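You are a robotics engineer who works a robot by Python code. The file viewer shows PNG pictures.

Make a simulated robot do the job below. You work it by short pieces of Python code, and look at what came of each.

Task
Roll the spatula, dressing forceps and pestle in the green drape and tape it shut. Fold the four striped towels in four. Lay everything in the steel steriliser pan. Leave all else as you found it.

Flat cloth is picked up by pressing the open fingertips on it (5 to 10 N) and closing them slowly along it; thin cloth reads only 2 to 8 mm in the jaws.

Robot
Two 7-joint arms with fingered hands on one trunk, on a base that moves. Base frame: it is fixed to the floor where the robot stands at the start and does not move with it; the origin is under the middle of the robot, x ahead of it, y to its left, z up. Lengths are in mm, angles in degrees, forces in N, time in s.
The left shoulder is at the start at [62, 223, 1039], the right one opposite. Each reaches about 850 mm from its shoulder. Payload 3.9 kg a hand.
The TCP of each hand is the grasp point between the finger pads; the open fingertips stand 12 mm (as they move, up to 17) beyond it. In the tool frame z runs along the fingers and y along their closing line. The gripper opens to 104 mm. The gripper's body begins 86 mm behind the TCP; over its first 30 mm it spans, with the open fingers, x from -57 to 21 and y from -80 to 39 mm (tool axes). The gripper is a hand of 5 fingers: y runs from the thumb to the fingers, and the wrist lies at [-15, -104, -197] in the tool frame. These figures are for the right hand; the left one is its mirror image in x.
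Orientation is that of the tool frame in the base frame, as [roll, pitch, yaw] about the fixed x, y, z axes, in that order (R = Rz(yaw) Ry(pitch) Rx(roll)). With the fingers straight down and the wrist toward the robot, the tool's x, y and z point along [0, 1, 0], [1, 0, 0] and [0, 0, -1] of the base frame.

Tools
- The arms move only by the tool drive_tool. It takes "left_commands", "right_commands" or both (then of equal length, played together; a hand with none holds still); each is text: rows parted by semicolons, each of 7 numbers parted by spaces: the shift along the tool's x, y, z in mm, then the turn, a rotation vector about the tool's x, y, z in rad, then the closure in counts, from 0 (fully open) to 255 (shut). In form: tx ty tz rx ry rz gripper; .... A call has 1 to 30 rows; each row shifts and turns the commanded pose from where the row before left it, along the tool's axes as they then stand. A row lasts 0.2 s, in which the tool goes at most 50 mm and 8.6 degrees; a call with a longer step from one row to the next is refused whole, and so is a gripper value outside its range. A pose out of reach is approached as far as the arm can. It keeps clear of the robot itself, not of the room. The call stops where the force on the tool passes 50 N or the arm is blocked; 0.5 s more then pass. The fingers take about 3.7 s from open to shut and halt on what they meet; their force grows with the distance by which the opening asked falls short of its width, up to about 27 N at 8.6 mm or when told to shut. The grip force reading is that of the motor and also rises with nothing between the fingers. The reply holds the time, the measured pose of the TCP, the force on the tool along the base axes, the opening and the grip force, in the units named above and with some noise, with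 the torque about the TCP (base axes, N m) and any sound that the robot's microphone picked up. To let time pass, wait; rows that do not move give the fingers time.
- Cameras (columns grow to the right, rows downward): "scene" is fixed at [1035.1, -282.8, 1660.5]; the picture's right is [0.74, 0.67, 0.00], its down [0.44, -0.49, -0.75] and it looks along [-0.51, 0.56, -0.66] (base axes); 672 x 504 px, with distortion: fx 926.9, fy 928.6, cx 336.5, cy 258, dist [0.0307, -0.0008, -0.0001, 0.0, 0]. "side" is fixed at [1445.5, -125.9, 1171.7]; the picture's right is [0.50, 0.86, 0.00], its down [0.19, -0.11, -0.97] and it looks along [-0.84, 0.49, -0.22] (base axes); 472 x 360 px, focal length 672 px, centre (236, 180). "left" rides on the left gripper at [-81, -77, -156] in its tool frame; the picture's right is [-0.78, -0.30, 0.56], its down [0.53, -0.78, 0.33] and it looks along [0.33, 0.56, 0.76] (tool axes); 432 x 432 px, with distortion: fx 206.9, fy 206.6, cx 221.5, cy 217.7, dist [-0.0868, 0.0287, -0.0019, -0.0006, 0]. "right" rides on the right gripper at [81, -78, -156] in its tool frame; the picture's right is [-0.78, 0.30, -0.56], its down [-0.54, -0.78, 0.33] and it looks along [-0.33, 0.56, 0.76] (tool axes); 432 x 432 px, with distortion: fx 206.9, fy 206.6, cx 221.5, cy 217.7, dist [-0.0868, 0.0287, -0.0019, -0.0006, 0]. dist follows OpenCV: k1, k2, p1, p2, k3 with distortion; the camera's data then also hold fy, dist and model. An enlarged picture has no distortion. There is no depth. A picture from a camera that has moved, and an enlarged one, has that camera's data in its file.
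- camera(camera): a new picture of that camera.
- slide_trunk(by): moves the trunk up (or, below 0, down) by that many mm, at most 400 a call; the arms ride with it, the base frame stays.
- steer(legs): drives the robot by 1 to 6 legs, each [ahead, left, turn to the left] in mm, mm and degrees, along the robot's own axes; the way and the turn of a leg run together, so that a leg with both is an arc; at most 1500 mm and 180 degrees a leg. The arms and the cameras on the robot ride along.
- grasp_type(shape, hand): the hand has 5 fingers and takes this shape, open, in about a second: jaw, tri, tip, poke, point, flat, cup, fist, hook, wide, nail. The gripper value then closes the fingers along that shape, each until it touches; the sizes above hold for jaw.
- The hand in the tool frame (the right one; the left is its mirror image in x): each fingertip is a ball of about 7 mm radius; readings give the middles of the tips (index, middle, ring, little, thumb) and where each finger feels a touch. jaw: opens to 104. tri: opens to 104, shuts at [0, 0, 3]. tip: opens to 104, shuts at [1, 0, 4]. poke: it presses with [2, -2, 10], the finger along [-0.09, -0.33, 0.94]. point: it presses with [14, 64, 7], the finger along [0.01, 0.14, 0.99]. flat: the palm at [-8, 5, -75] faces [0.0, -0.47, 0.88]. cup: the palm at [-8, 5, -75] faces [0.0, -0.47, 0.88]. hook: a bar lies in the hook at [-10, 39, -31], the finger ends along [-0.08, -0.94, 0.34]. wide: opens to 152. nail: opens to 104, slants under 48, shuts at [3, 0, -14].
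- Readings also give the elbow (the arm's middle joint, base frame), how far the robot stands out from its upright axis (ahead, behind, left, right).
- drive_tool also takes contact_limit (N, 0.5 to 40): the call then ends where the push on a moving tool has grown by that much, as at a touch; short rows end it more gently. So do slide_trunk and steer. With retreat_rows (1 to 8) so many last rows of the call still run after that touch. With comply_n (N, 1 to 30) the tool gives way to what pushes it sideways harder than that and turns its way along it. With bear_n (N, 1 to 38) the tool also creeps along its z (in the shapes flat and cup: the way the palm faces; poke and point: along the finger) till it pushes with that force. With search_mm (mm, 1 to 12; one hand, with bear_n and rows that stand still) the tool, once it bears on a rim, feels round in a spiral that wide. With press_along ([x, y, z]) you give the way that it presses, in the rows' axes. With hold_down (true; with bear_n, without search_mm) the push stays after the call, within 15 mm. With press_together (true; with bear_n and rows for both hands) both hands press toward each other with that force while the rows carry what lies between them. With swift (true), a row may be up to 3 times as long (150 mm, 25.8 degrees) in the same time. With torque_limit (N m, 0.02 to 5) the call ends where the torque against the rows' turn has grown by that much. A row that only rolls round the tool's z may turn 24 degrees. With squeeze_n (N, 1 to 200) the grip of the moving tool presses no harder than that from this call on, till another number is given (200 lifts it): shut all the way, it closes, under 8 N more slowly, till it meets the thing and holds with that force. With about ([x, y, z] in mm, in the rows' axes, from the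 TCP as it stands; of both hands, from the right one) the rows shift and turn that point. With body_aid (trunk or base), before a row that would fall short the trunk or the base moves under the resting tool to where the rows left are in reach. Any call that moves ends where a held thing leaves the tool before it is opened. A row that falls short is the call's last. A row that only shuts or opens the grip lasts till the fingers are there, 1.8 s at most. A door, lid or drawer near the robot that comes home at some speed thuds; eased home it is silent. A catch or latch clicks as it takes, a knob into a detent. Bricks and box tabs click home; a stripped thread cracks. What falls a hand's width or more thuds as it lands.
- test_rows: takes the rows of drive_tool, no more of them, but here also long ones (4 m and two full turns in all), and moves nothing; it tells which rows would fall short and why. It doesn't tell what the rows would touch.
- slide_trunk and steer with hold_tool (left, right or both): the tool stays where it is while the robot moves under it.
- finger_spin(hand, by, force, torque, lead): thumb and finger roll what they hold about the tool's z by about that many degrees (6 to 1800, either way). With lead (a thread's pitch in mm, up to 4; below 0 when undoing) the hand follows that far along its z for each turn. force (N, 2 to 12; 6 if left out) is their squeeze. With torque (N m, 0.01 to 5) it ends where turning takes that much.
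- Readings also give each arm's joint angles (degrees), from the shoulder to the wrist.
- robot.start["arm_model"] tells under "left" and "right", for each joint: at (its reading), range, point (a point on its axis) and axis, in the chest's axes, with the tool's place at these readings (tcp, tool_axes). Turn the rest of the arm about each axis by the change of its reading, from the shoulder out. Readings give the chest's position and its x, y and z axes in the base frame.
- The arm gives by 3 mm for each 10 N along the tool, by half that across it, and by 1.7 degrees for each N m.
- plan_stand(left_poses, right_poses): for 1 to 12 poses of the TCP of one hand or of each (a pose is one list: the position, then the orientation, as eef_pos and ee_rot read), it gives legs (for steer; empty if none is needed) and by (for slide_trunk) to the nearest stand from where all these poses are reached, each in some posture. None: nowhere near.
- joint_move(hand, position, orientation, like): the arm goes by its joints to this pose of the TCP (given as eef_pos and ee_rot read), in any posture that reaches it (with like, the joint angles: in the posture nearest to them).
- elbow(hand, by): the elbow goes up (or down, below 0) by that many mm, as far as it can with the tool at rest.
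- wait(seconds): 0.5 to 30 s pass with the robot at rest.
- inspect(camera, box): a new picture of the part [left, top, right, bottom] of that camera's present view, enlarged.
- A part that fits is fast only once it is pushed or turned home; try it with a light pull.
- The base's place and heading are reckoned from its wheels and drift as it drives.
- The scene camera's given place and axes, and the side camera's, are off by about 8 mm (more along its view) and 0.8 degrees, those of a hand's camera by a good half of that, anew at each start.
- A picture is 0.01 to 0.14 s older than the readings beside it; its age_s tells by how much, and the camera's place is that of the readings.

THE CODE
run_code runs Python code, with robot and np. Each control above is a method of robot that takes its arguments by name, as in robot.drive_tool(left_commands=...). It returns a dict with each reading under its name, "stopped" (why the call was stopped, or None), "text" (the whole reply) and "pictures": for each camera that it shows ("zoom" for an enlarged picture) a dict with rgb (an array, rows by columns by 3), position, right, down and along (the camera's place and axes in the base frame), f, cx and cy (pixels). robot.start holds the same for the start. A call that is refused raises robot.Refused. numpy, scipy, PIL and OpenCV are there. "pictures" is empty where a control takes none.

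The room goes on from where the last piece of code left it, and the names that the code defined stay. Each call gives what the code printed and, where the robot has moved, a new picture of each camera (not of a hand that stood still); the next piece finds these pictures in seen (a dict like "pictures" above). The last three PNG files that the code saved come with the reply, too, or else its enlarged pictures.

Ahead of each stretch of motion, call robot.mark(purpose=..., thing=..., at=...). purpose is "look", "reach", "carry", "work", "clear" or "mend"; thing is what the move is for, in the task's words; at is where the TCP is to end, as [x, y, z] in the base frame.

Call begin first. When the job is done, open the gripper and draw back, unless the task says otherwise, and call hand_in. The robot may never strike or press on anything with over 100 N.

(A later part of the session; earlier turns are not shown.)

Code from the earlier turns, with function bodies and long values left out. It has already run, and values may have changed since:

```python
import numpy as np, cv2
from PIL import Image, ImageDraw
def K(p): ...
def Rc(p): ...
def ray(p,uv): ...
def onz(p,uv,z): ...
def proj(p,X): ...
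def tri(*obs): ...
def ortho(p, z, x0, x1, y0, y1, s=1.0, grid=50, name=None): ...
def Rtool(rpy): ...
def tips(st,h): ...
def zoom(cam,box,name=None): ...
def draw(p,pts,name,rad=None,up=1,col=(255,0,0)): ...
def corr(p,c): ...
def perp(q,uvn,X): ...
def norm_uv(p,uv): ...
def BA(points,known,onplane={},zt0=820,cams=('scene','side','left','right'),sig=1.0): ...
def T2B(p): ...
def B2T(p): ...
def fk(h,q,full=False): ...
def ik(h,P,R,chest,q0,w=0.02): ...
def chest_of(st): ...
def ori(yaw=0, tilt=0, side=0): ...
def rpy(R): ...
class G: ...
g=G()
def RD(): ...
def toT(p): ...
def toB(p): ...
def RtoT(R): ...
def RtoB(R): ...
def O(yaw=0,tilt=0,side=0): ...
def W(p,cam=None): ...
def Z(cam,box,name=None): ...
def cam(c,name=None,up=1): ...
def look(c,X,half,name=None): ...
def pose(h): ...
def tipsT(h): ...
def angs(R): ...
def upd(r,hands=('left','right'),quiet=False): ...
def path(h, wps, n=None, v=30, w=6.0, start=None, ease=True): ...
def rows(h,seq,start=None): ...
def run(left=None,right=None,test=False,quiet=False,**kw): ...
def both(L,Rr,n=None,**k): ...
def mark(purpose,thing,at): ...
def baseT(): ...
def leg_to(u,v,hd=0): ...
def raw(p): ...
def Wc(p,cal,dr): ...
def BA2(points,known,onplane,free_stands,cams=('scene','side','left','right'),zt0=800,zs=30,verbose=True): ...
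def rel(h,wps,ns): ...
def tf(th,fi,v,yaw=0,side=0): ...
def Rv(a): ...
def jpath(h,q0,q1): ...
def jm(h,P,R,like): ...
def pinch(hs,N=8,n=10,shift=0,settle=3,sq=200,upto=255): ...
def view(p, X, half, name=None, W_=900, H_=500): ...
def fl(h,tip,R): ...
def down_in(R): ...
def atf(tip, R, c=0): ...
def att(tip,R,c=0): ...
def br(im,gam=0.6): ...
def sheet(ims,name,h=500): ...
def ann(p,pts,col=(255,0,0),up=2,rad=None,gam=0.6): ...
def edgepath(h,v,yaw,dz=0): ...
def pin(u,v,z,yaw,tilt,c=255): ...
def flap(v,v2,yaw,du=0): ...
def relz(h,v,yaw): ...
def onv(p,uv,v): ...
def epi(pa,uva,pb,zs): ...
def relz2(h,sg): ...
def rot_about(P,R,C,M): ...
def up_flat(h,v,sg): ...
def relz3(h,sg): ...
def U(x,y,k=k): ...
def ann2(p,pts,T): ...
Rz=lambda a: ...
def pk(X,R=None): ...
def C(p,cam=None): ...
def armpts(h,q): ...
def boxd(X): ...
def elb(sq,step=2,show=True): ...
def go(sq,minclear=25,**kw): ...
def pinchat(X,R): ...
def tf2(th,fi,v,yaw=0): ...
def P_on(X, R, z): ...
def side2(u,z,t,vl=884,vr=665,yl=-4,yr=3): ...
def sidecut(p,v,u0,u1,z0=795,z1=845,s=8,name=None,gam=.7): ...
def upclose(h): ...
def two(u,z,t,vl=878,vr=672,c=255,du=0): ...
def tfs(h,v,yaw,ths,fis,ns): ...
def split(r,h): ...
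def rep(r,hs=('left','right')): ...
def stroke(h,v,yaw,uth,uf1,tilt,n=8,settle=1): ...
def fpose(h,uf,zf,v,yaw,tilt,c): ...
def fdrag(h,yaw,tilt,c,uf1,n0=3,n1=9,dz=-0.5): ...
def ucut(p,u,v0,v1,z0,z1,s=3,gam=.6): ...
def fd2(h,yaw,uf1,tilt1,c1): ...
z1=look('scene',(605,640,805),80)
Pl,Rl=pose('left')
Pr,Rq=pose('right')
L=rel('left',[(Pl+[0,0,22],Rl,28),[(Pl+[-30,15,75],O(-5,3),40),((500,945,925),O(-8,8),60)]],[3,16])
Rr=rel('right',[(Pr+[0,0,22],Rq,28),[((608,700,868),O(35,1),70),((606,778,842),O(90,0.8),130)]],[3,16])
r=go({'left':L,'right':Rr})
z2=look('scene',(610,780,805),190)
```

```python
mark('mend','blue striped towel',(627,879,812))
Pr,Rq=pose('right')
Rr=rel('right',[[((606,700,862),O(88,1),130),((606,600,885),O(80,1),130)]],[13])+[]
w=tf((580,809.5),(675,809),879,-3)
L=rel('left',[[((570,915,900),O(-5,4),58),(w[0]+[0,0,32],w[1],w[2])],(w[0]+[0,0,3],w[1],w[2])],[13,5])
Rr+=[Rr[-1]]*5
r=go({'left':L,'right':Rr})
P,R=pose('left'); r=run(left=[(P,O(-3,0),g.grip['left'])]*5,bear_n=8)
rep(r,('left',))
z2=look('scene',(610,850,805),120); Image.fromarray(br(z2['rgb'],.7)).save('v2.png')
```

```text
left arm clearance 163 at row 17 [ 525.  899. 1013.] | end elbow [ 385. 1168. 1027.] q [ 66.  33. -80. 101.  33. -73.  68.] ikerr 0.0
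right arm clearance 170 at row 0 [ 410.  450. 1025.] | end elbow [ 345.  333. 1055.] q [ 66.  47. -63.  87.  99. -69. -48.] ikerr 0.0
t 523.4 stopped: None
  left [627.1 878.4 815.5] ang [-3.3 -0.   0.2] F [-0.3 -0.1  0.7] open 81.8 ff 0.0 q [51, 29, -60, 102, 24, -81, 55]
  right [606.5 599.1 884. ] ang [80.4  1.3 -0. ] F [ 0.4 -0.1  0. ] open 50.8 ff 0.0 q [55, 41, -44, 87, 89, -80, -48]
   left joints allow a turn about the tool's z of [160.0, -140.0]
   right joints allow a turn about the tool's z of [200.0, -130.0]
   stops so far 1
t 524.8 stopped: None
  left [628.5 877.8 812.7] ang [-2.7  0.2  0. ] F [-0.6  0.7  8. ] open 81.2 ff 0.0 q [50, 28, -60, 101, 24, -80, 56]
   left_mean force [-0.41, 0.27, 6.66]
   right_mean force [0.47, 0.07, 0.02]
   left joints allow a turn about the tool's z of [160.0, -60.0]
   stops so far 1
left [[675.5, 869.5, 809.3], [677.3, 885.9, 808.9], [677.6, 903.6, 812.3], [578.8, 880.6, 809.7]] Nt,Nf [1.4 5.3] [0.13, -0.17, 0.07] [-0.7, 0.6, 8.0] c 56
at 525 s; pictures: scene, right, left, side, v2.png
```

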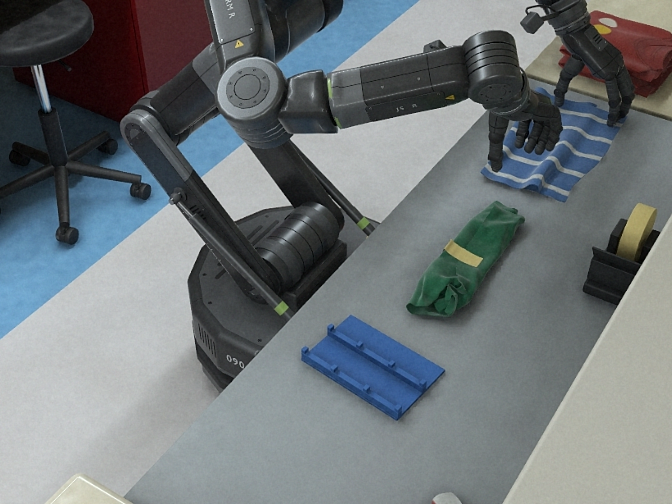

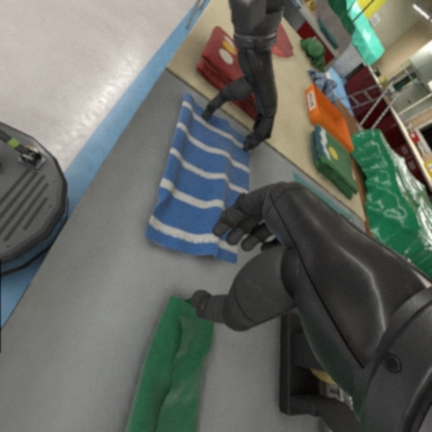

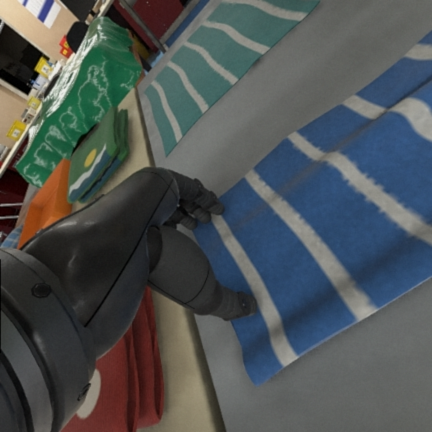

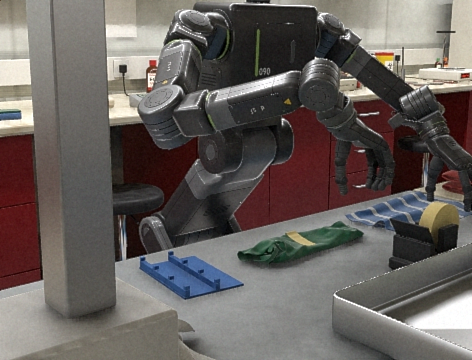

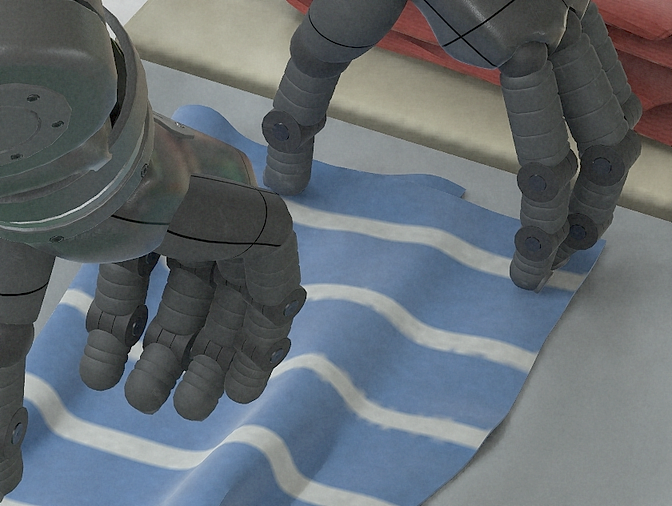

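```python
mark('mend','blue striped towel',(604,879,812))
P,R=pose('left'); s=[(P,O(-3,0.8),g.grip['left'])]*2
c0=g.grip['left']; c1=(118-54)/.408
for i in range(1,10): s.append((np.array([P[0]+((579+633)/2-P[0])*i/9,P[1]+2*i/9,P[2]]),O(-3,0.8-0.4*i/9),c0+(c1-c0)*i/9))
s+=[s[-1]]*2
r=go({'left':s},bear_n=8)
rep(r,('left',))
z2=look('scene',(600,860,805),110); Image.fromarray(br(z2['rgb'],.7)).save('v2.png')
Image.fromarray(br(ortho(look('right',(610,780,805),190),804,510,720,600,950,3,20),.7)).save('v1.png')
```

```text
left arm clearance 158 at row 0 [ 522.  898. 1008.] | end elbow [ 376. 1176. 1022.] q [ 64.  35. -80. 106.  30. -75.  71.] ikerr 0.0
t 528.0 stopped: None
  left [606.4 879.6 811.7] ang [-3.3  0.7 -0.2] F [ 0.6 -0.4  8.7] open 22.4 ff 2.4 q [48, 30, -60, 106, 22, -81, 57]
   left_mean force [0.47, -0.31, 6.18]
   right_mean force [0.34, -0.07, -0.01]
   left joints allow a turn about the tool's z of [210.0, -50.0]
   stops so far 1
left [[622.1, 872.5, 809.1], [624.3, 889.7, 808.4], [622.0, 905.9, 812.0], [596.9, 879.1, 811.2]] Nt,Nf [2.9 3.2] [0.06, -0.02, 0.0] [0.7, -0.3, 8.7] c 157
at 528 s; pictures: scene, left, side, v2.png, v1.png
```

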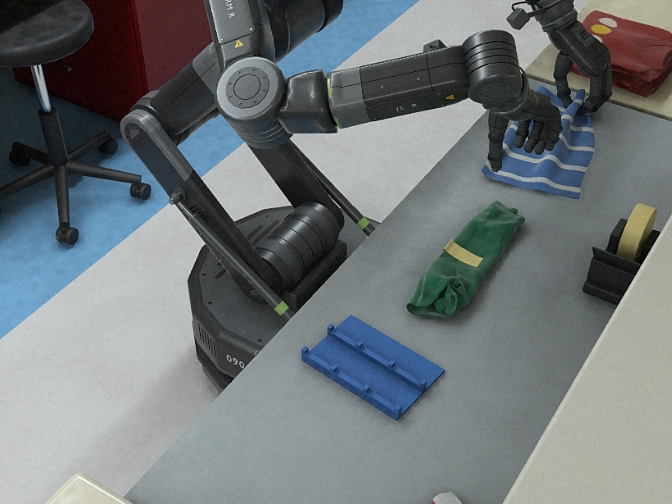

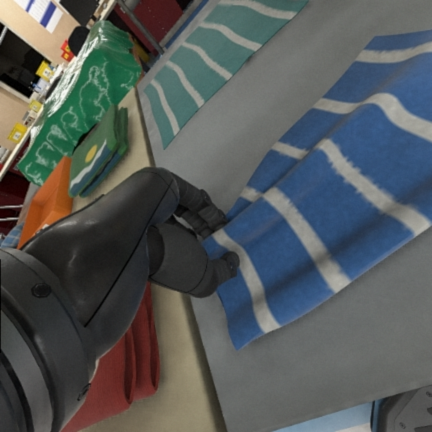

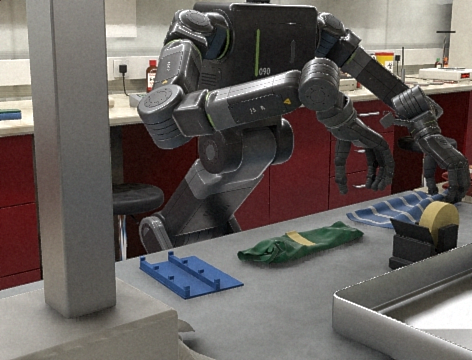

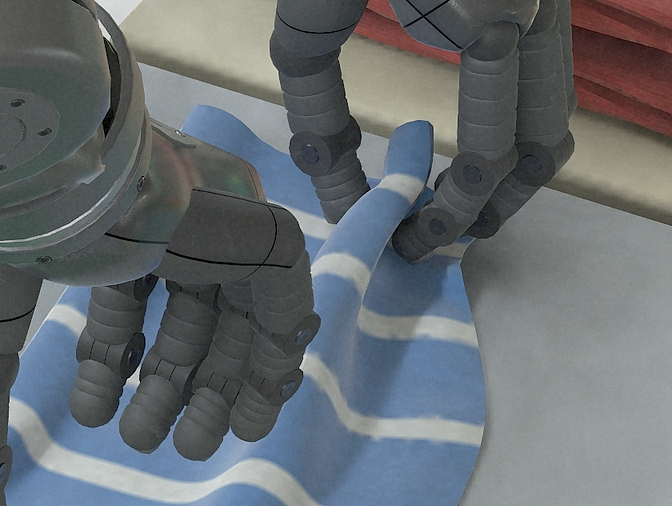

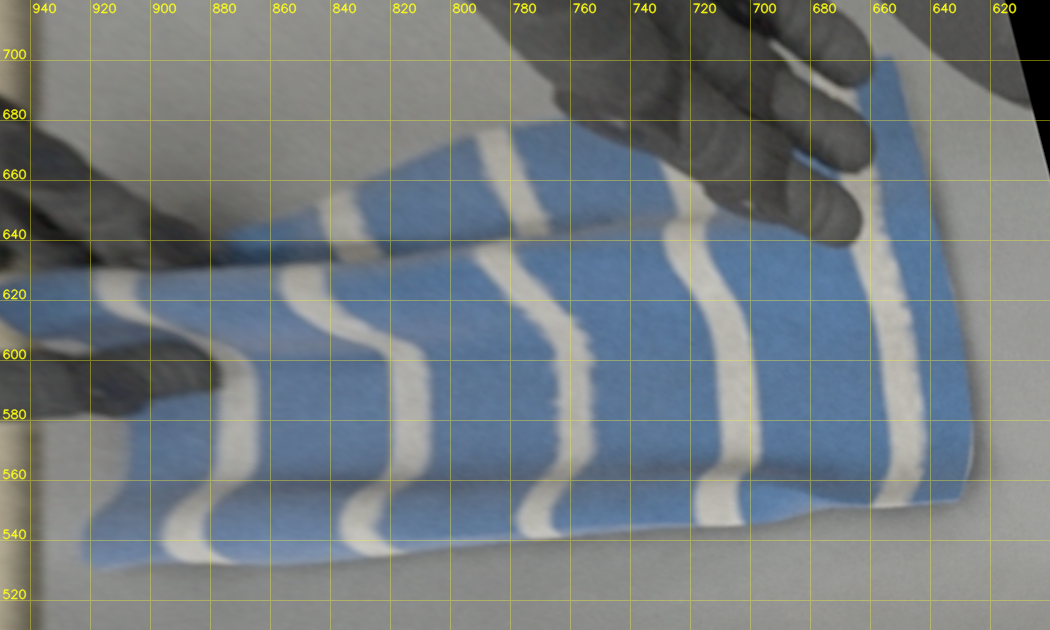

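```python
P,R=pose('left'); s=[(P,O(-3,0.0),g.grip['left'])]*2
c0=g.grip['left']; c1=(118-72)/.408
for i in range(1,7): s.append((np.array([P[0]+((562+634)/2-P[0])*i/6,P[1],P[2]]),O(-3,0.0-0.2*i/6),c0+(c1-c0)*i/6))
s+=[s[-1]]*3
r=go({'left':s},bear_n=6)
rep(r,('left',))
z2=look('scene',(600,860,805),110); Image.fromarray(br(z2['rgb'],.7)).save('v2.png')
Image.fromarray(br(ortho(look('right',(610,780,805),190),804,490,720,600,950,3,20),.7)).save('v1.png')
```

```text
left arm clearance 159 at row 0 [ 503.  900. 1009.] | end elbow [ 375. 1178. 1023.] q [ 64.  36. -81. 107.  31. -76.  72.] ikerr 0.0
t 530.7 stopped: None
  left [597.5 879.6 811.7] ang [-2.8 -0.5  0. ] F [ 0.9 -0.1  4.4] open 28.7 ff 4.3 q [48, 30, -60, 107, 23, -84, 58]
   left_mean force [0.4, -0.1, 6.78]
   right_mean force [0.4, -0.07, 0.09]
   left joints allow a turn about the tool's z of [210.0, -50.0]
   stops so far 1
left [[614.2, 874.0, 809.6], [620.6, 889.4, 810.0], [619.6, 906.9, 811.7], [588.6, 879.4, 812.7]] Nt,Nf [3.1 3.7] [0.04, -0.04, 0.0] [0.9, 0.0, 4.4] c 113
at 531 s; pictures: scene, left, side, v2.png, v1.png
```

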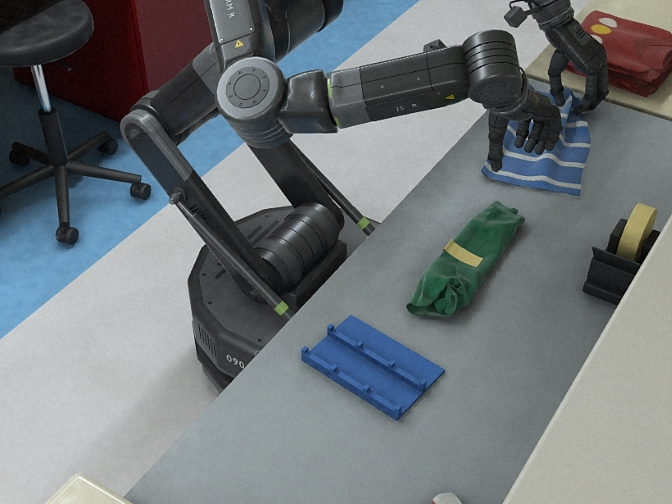

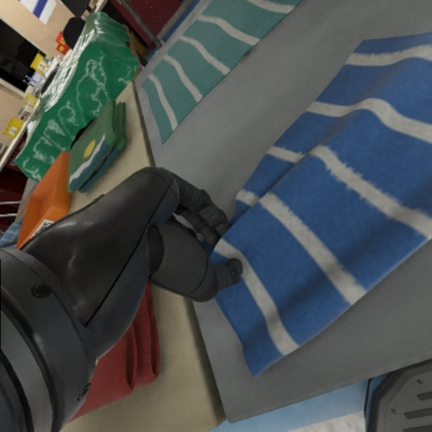

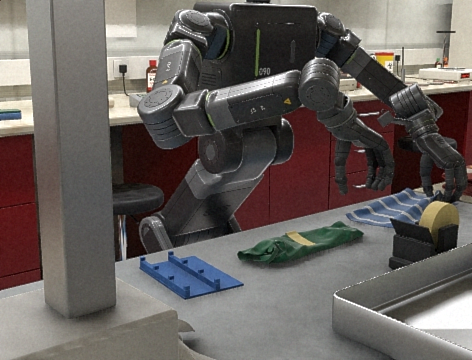

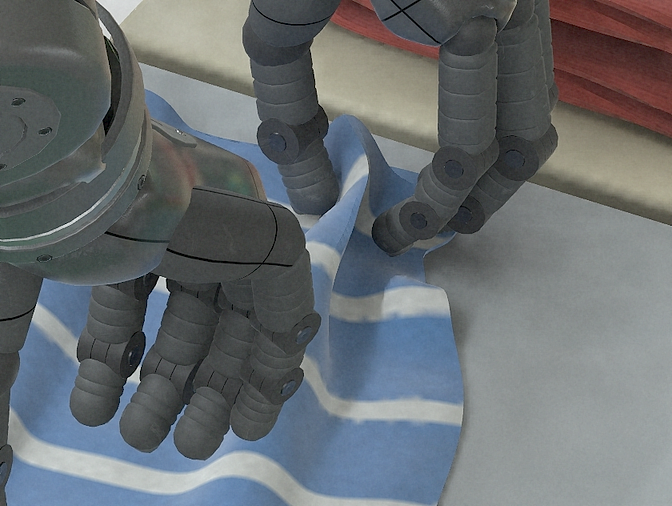

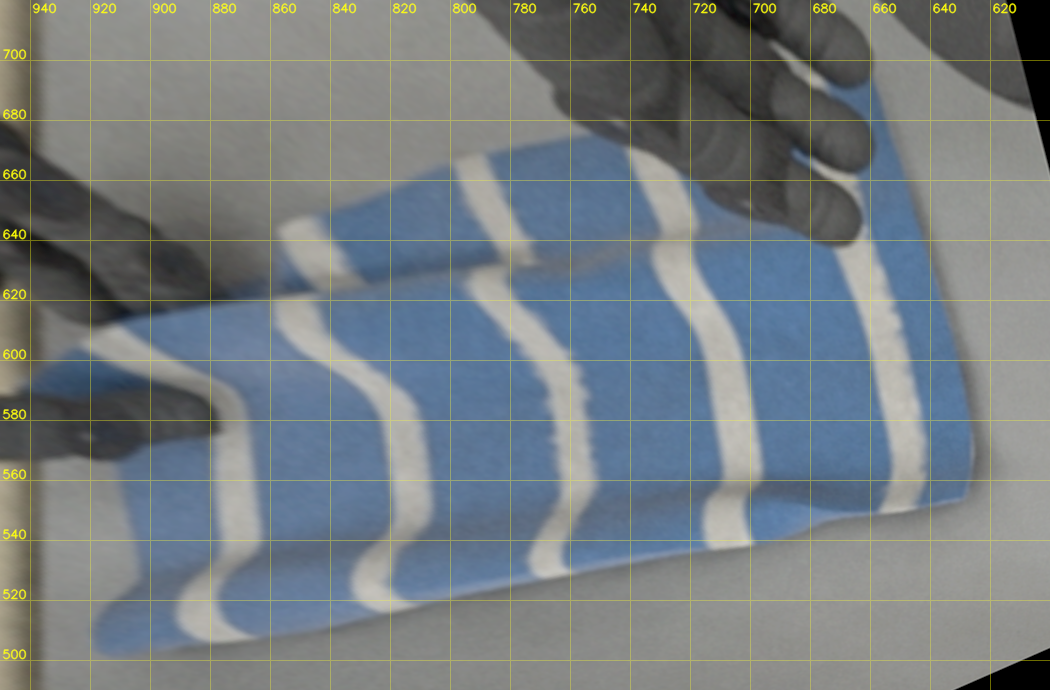

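```python
z1=look('scene',(600,895,812),50); z2=look('side',(600,890,815),60); z3=look('left',(600,890,812),50); z4=look('scene',(660,660,805),60)
Image.fromarray(np.hstack([cv2.resize(br(z['rgb'],.6),(800,600)) for z in (z1,z2)])).save('v1.png')
Image.fromarray(np.hstack([cv2.resize(br(z3['rgb'],.6),(600,600)),cv2.resize(br(z4['rgb'],.6),(800,600))])).save('v2.png')
print(g.st['left_fingertips'], [k for k in g.st if 'touch' in k])
```

```text
[[-4.8, 17.0, 2.0], [10.9, 22.6, 1.5], [28.4, 20.8, -0.2], [43.9, 22.1, -11.4], [-0.6, -8.9, -0.9]] ['right_touch', 'left_touch']
at 531 s; pictures: v1.png, v2.png
```

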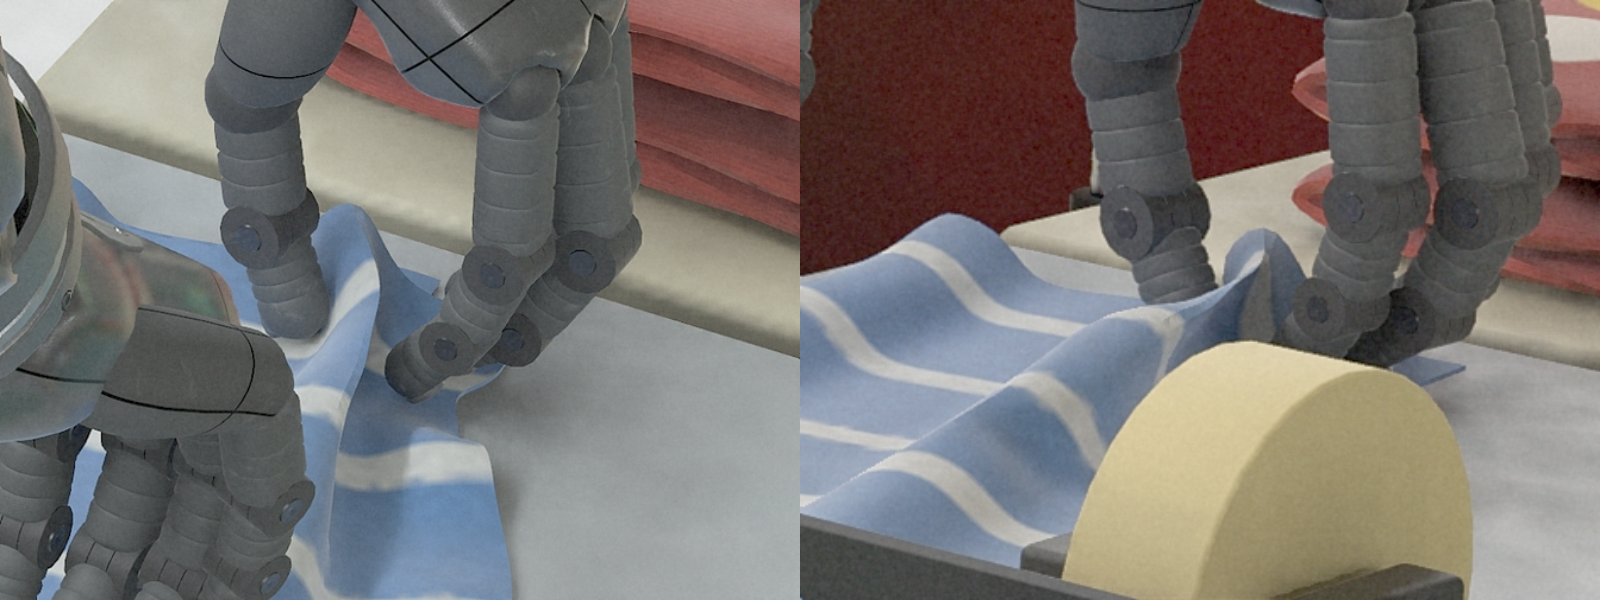

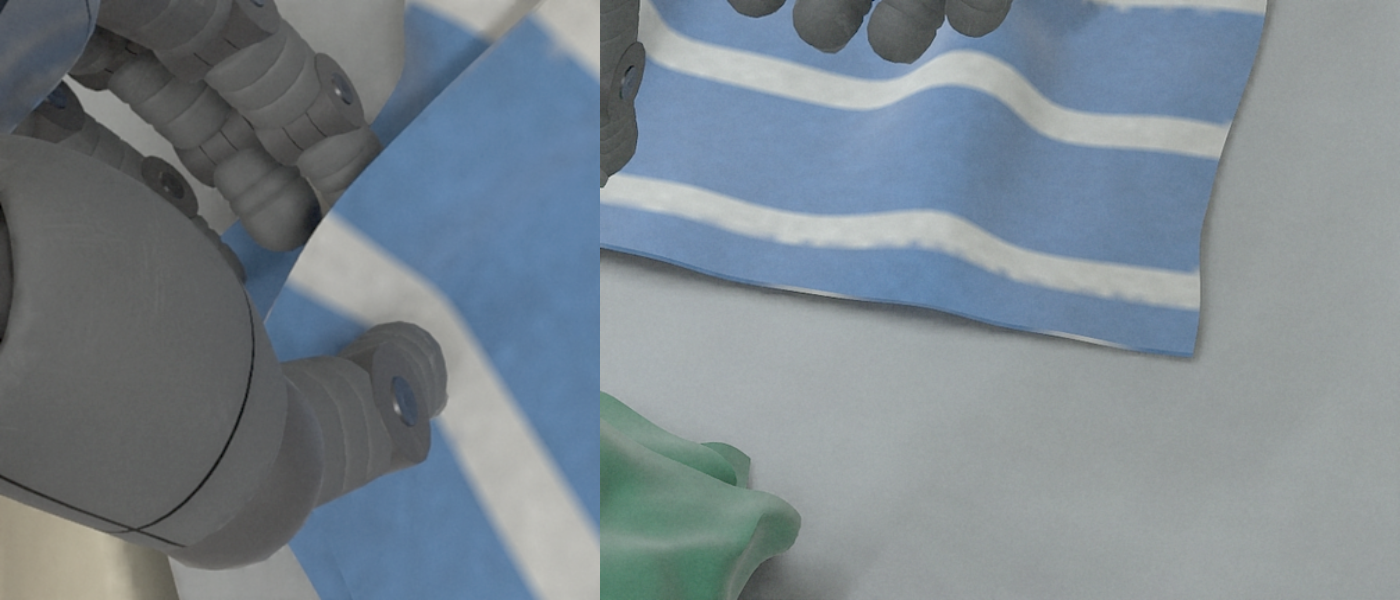

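```python
mark('mend','blue striped towel',(610,880,870))
P,R=pose('left'); R1=O(-3,0)
s=[(P,R1,c) for c in (150,185,212)]+[(P+[1,0,2.5],R1,225),(P+[2,0,5],R1,238),(P+[3,0,6],R1,250),(P+[3,0,6],R1,255),(P+[3,0,6],R1,255),(P+[3,0,6],R1,255)]
r=run(left=s,squeeze_n=200)
print(g.st['left_fingertips'],g.st.get('left_touch'))
L=rel('left',[((618,880,868),R1,255)],[10])
Rr=rel('right',[[((620,625,885),O(45,1),130),((632,672,872),O(6,0),130)]],[16]); L+=[L[-1]]*6
r=go({'left':L,'right':Rr})
z2=look('scene',(610,780,825),190); Image.fromarray(br(z2['rgb'],.7)).save('v2.png')
z1=look('side',(610,780,825),190); Image.fromarray(br(z1['rgb'],.7)).save('v1.png')
```

```text
t 533.9 stopped: None
  left [599.8 880.2 815.3] ang [-2.8 -0.5  0. ] F [-0.1 -0.1  1.3] open 5.0 ff 26.7 q [48, 30, -59, 107, 23, -84, 58]
   left_mean force [-0.25, -0.06, 1.52]
   right_mean force [0.43, -0.04, 0.12]
   left joints allow a turn about the tool's z of [210.0, -50.0]
   stops so far 1
[[-11.6, 10.9, 4.9], [10.9, 8.5, 3.0], [28.7, 4.8, 0.4], [43.3, 6.5, -11.3], [-4.6, -0.8, -1.0]] [[-8.1, 10.4, 11.5], None, None, None, None]
left arm clearance 169 at row 0 [ 500.  900. 1019.] | end elbow [ 397. 1179. 1077.] q [ 76.  36. -85. 107.  40. -76.  73.] ikerr 0.0
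right arm clearance 217 at row 0 [ 428.  383. 1062.] | end elbow [ 391.  377. 1072.] q [ 75.  37. -83. 104.  42. -73.  65.] ikerr 0.0
t 538.3 stopped: None
  left [617.8 880.8 867.6] ang [-3.3 -0.  -0.1] F [-0.2 -0.3  0. ] open 0.0 ff 27.4 q [54, 29, -56, 107, 28, -88, 54]
  right [632.4 672.4 872. ] ang [ 5.6  0.2 -0.2] F [ 0.5 -0.2  0. ] open 50.8 ff 0.2 q [52, 28, -51, 105, 29, -87, 47]
   left joints allow a turn about the tool's z of [210.0, -40.0]
   right joints allow a turn about the tool's z of [130.0, -190.0]
   stops so far 1
at 539 s; pictures: scene, right, left, side, v2.png, v1.png
```

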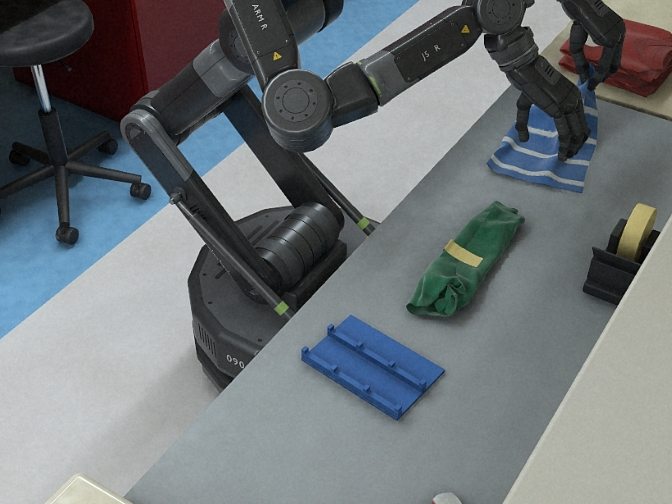

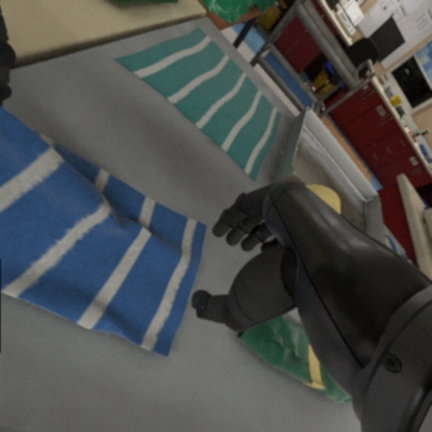

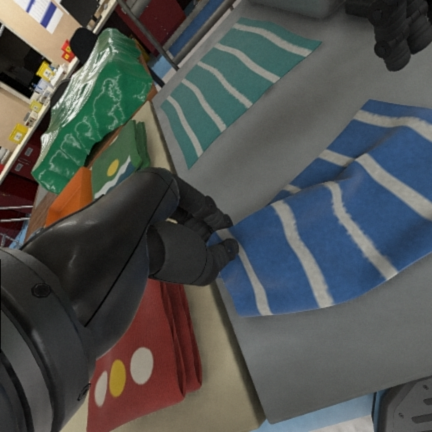

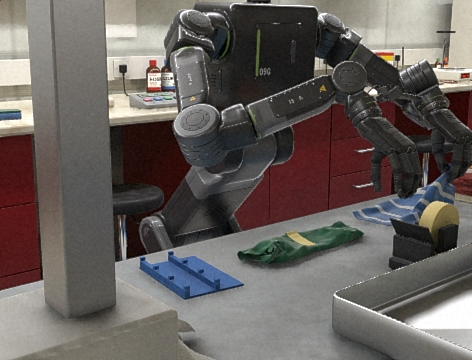

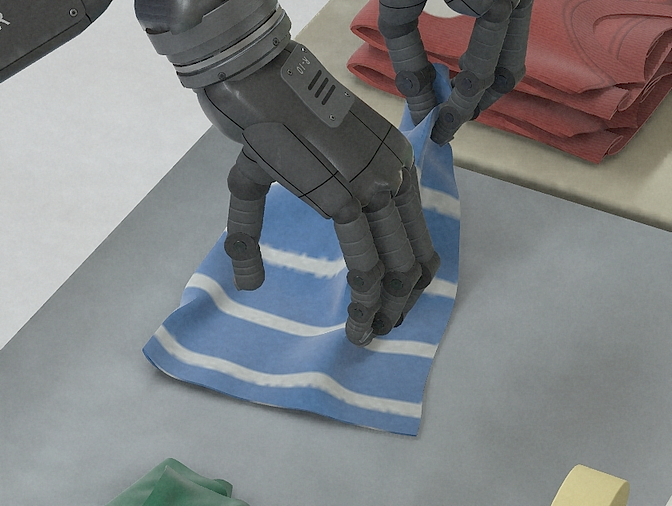

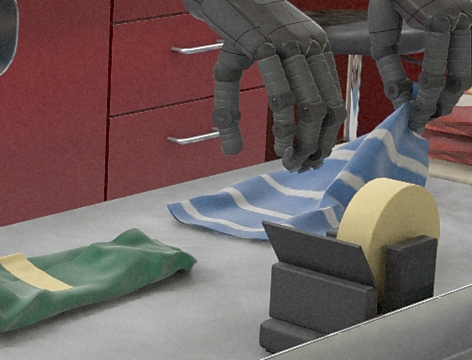

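```python
a=ortho(look('scene',(630,720,805),140),802,530,740,620,860,3.4,20)
b=ortho(look('right',(630,720,805),140),802,530,740,620,860,3.4,20)
Image.fromarray(np.hstack([br(a,.7),br(b,.7)])).save('v1.png')
z1=look('scene',(630,655,805),85)
Image.fromarray(br(z1['rgb'],.6)).resize((1344,1008)).save('v2.png')
```

```text
at 544 s; pictures: v1.png, v2.png
```

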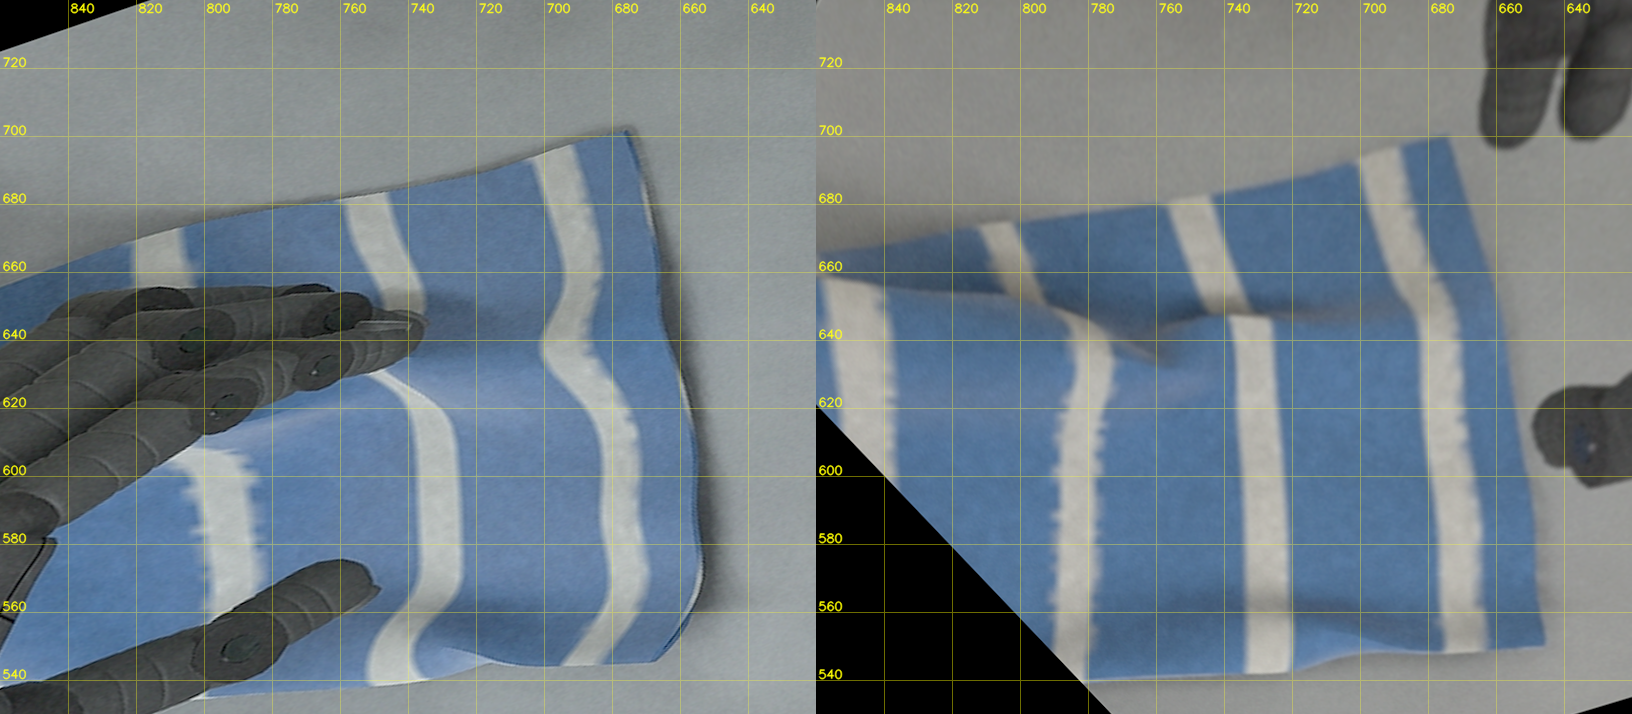

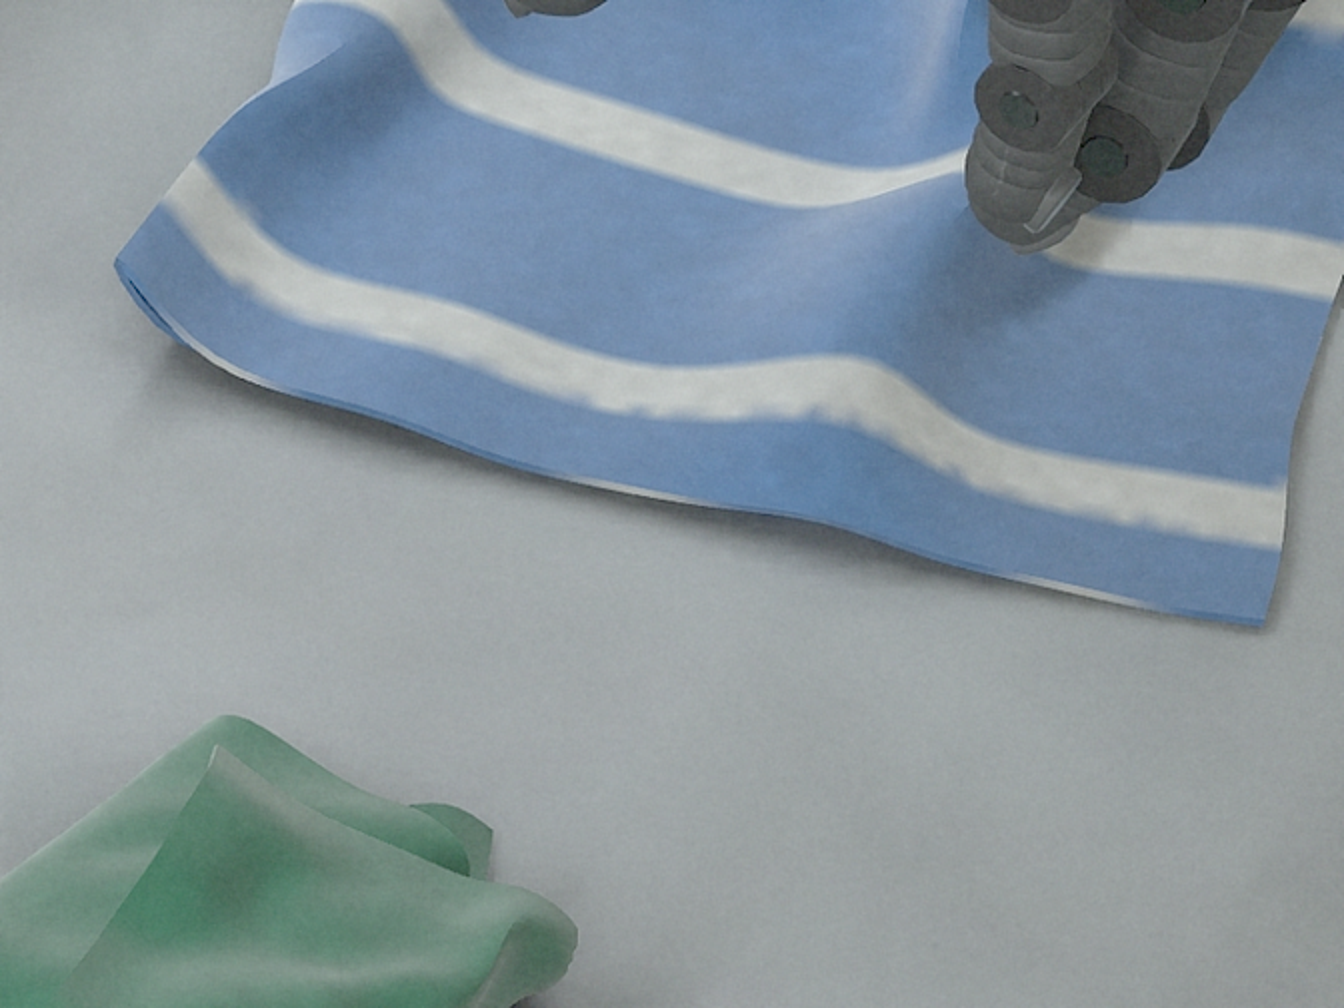

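```python
mark('mend','blue striped towel',(470,770,830))
def fpose2(uf,vf,zf,yaw,tilt,c):
    R=O(yaw,tilt); s=(118-0.408*c)/2
    return (np.array([uf,vf,zf])-R@np.array([0,s,4.2]),R,c)
w=fpose2(681,699,809,11,-20,110)
r=go({'right':rel('right',[[(w[0]+[0,0,22],w[1],110),(w[0]+[0,0,2],w[1],110)]],[11])},quiet=True)
r=run(right=[(*pose('right'),110)]*4,bear_n=5); rep(r,('right',))
z2=look('scene',(660,700,805),80); Image.fromarray(br(z2['rgb'],.7)).save('v2.png')
```

```text
right arm clearance 198 at row 10 [ 621.  672. 1048.] | end elbow [ 427.  442. 1077.] q [ 78.  24. -86.  78.  65. -73.  45.] ikerr 0.0
t 548.6 stopped: None
  right [648.1 692.8 824.8] ang [ 11.3 -19.7   0.2] F [0.9 0.2 5.8] open 57.8 ff 0.1 q [58, 18, -52, 78, 42, -90, 32]
   left_mean force [-0.06, -0.17, 0.02]
   right_mean force [0.91, -0.25, 3.13]
   right joints allow a turn about the tool's z of [90.0, -80.0]
   stops so far 1
right [[678.2, 704.5, 808.6], [682.0, 688.6, 808.6], [688.1, 673.1, 812.4], [612.1, 685.3, 834.1]] Nt,Nf [-0.4  3.5] [0.15, -0.08, 0.04] [0.9, 0.3, 5.8] c 110
at 549 s; pictures: scene, right, side, v2.png
```

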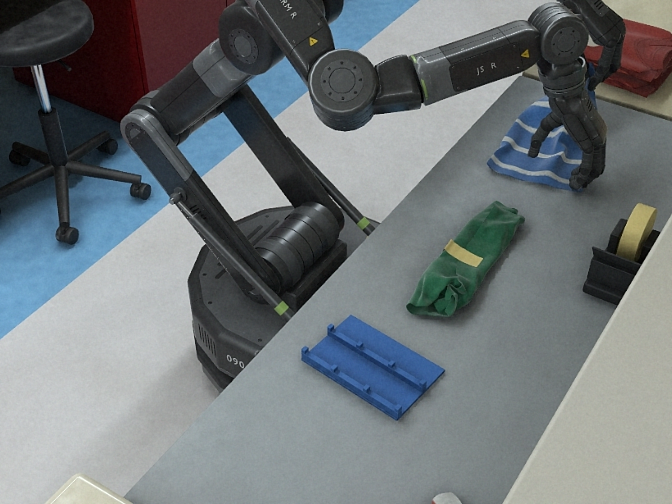

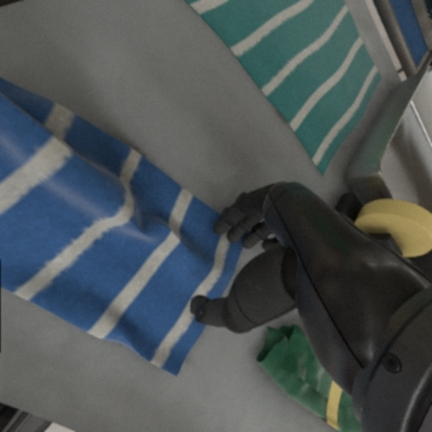

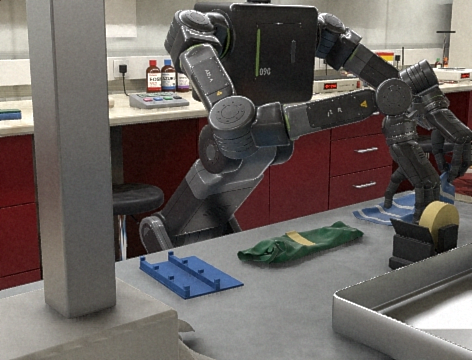

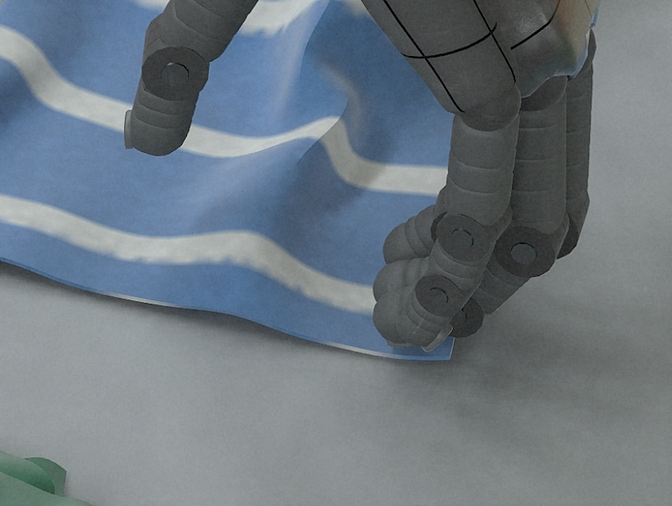

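```python
P,R=pose('right'); f=tipsT('right')[:2].mean(0); fl_=R.T@(f-P)
def fat(uf,vf,yaw,tilt,dz=0):
    R1=O(yaw,tilt); return (np.array([uf,vf,f[2]+dz])-R1@fl_,R1,110)
Rr=rel('right',[[fat(590,680,7,-18),fat(498,668,4,-16)]],[13])
L=rel('left',[[((520,874,885),O(-3,0),255),((440,872,860),O(-3,0),255)]],[13])
r=go({'left':L,'right':Rr}); rep(r,('right',))
z2=look('scene',(480,770,790),190); Image.fromarray(br(z2['rgb'],.7)).save('v2.png')
z1=look('scene',(490,640,800),45); Image.fromarray(br(z1['rgb'],.6)).save('v1.png')
```

```text
left arm clearance 217 at row 0 [ 509.  902. 1067.] | end elbow [ 395. 1188. 1088.] q [  80.   38. -102.  140.   32.  -93.  102.] ikerr 0.0
right arm clearance 193 at row 8 [ 475.  655. 1043.] | end elbow [ 373.  353. 1077.] q [ 76.  42. -95. 125.  49. -81.  83.] ikerr 0.0
t 556.2 stopped: None
  left [440.9 870.3 859.4] ang [-2.7 -0.   0.4] F [ 0.1 -0.3  0.6] open 0.0 ff 27.1 q [42, 33, -64, 139, 16, -108, 71]
  right [463.2 668.4 823.4] ang [  4.  -16.2  -0.1] F [ 1.3 -0.6  3.6] open 59.4 ff 0.0 q [38, 33, -52, 126, 34, -104, 58]
   left joints allow a turn about the tool's z of [270.0, -10.0]
   right joints allow a turn about the tool's z of [100.0, -230.0]
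   stops so far 1
right [[495.2, 676.4, 809.1], [497.2, 659.0, 810.0], [501.1, 643.7, 813.4], [425.4, 665.9, 830.8]] Nt,Nf [0.8 2.8] [0.1, -0.04, 0.0] [1.4, -0.4, 3.6] c 110
at 557 s; pictures: scene, right, left, side, v2.png, v1.png
```

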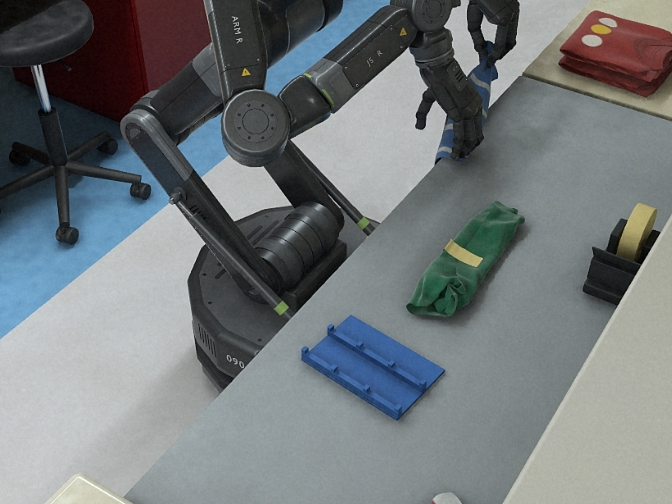

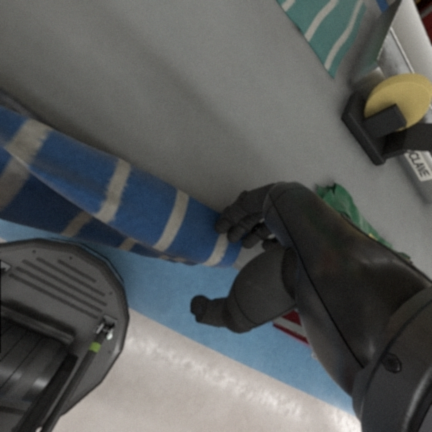

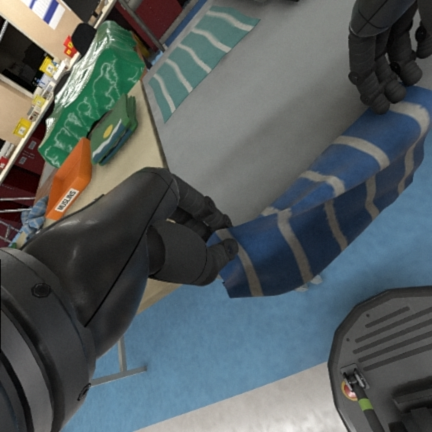

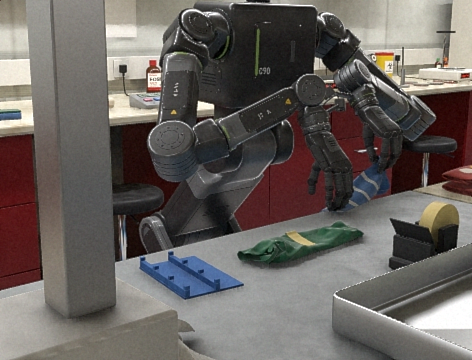

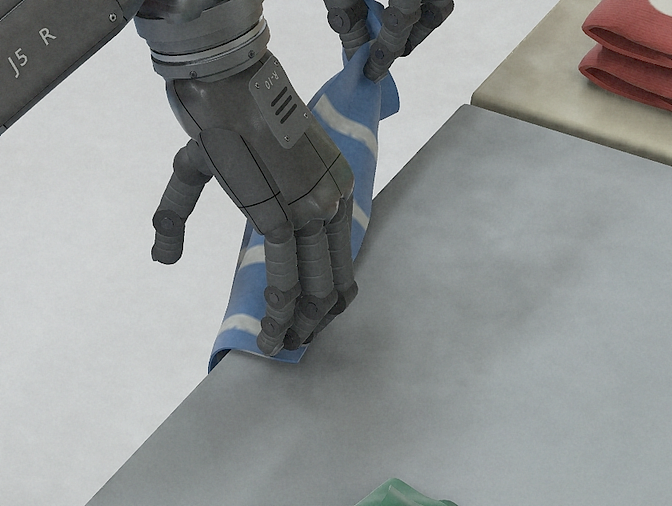

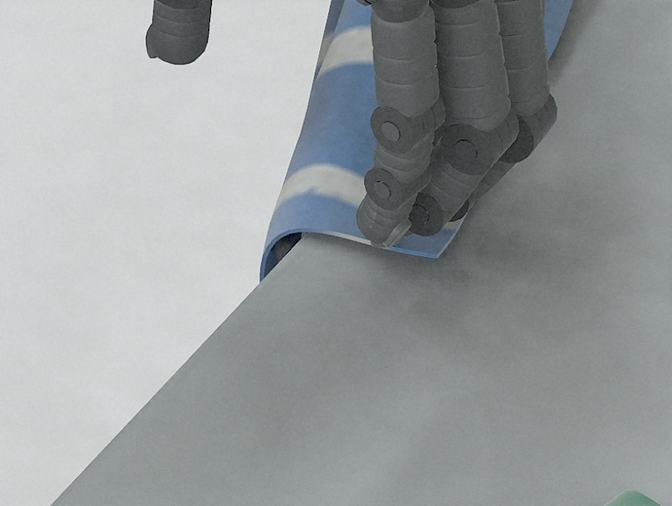

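```python
mark('mend','blue striped towel',(737,770,822))
Rr=rel('right',[[fat(560,664,4,-15,-1),fat(774,662,4,-14,-1)]],[17])
L=rel('left',[[((500,875,842),O(-3,0),255),((640,878,828),O(-3,3),255),((735,879,822),O(-3,6),255)]],[17])
r=go({'left':L,'right':Rr}); rep(r,('right',))
z2=look('scene',(640,770,805),220); Image.fromarray(br(z2['rgb'],.7)).save('v2.png')
a=ortho(z2,802,480,820,600,950,2.2,20); b=ortho(cam('left'),802,480,820,600,950,2.2,20)
Image.fromarray(np.hstack([br(a,.7),br(b,.7)])).save('v1.png')
```

```text
left arm clearance 157 at row 16 [ 611.  900. 1007.] | end elbow [ 400. 1118. 1010.] q [ 63.  24. -69.  78.  29. -63.  54.] ikerr 0.0
right arm clearance 187 at row 16 [ 688.  644. 1037.] | end elbow [ 433.  482. 1062.] q [ 75.  17. -76.  54.  58. -67.  35.] ikerr 0.1
t 561.9 stopped: None
  left [734.7 878.1 823. ] ang [-3.2  5.9 -0.1] F [-0.1 -1.3  0.5] open 0.0 ff 27.0 q [58, 21, -59, 79, 24, -66, 48]
  right [741.  663.3 821.8] ang [  4.2 -13.8   0.2] F [-1.8  1.2  8.6] open 59.1 ff 0.1 q [64, 12, -50, 56, 38, -77, 26]
   left joints allow a turn about the tool's z of [90.0, -90.0]
   right joints allow a turn about the tool's z of [60.0, -50.0]
   stops so far 1
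right [[773.5, 671.5, 808.9], [776.3, 654.8, 808.4], [779.4, 638.8, 813.1], [702.9, 660.7, 827.7]] Nt,Nf [0.9 7.7] [0.16, -0.19, 0.07] [-2.0, 0.9, 8.6] c 110
at 563 s; pictures: scene, right, left, side, v2.png, v1.png
```

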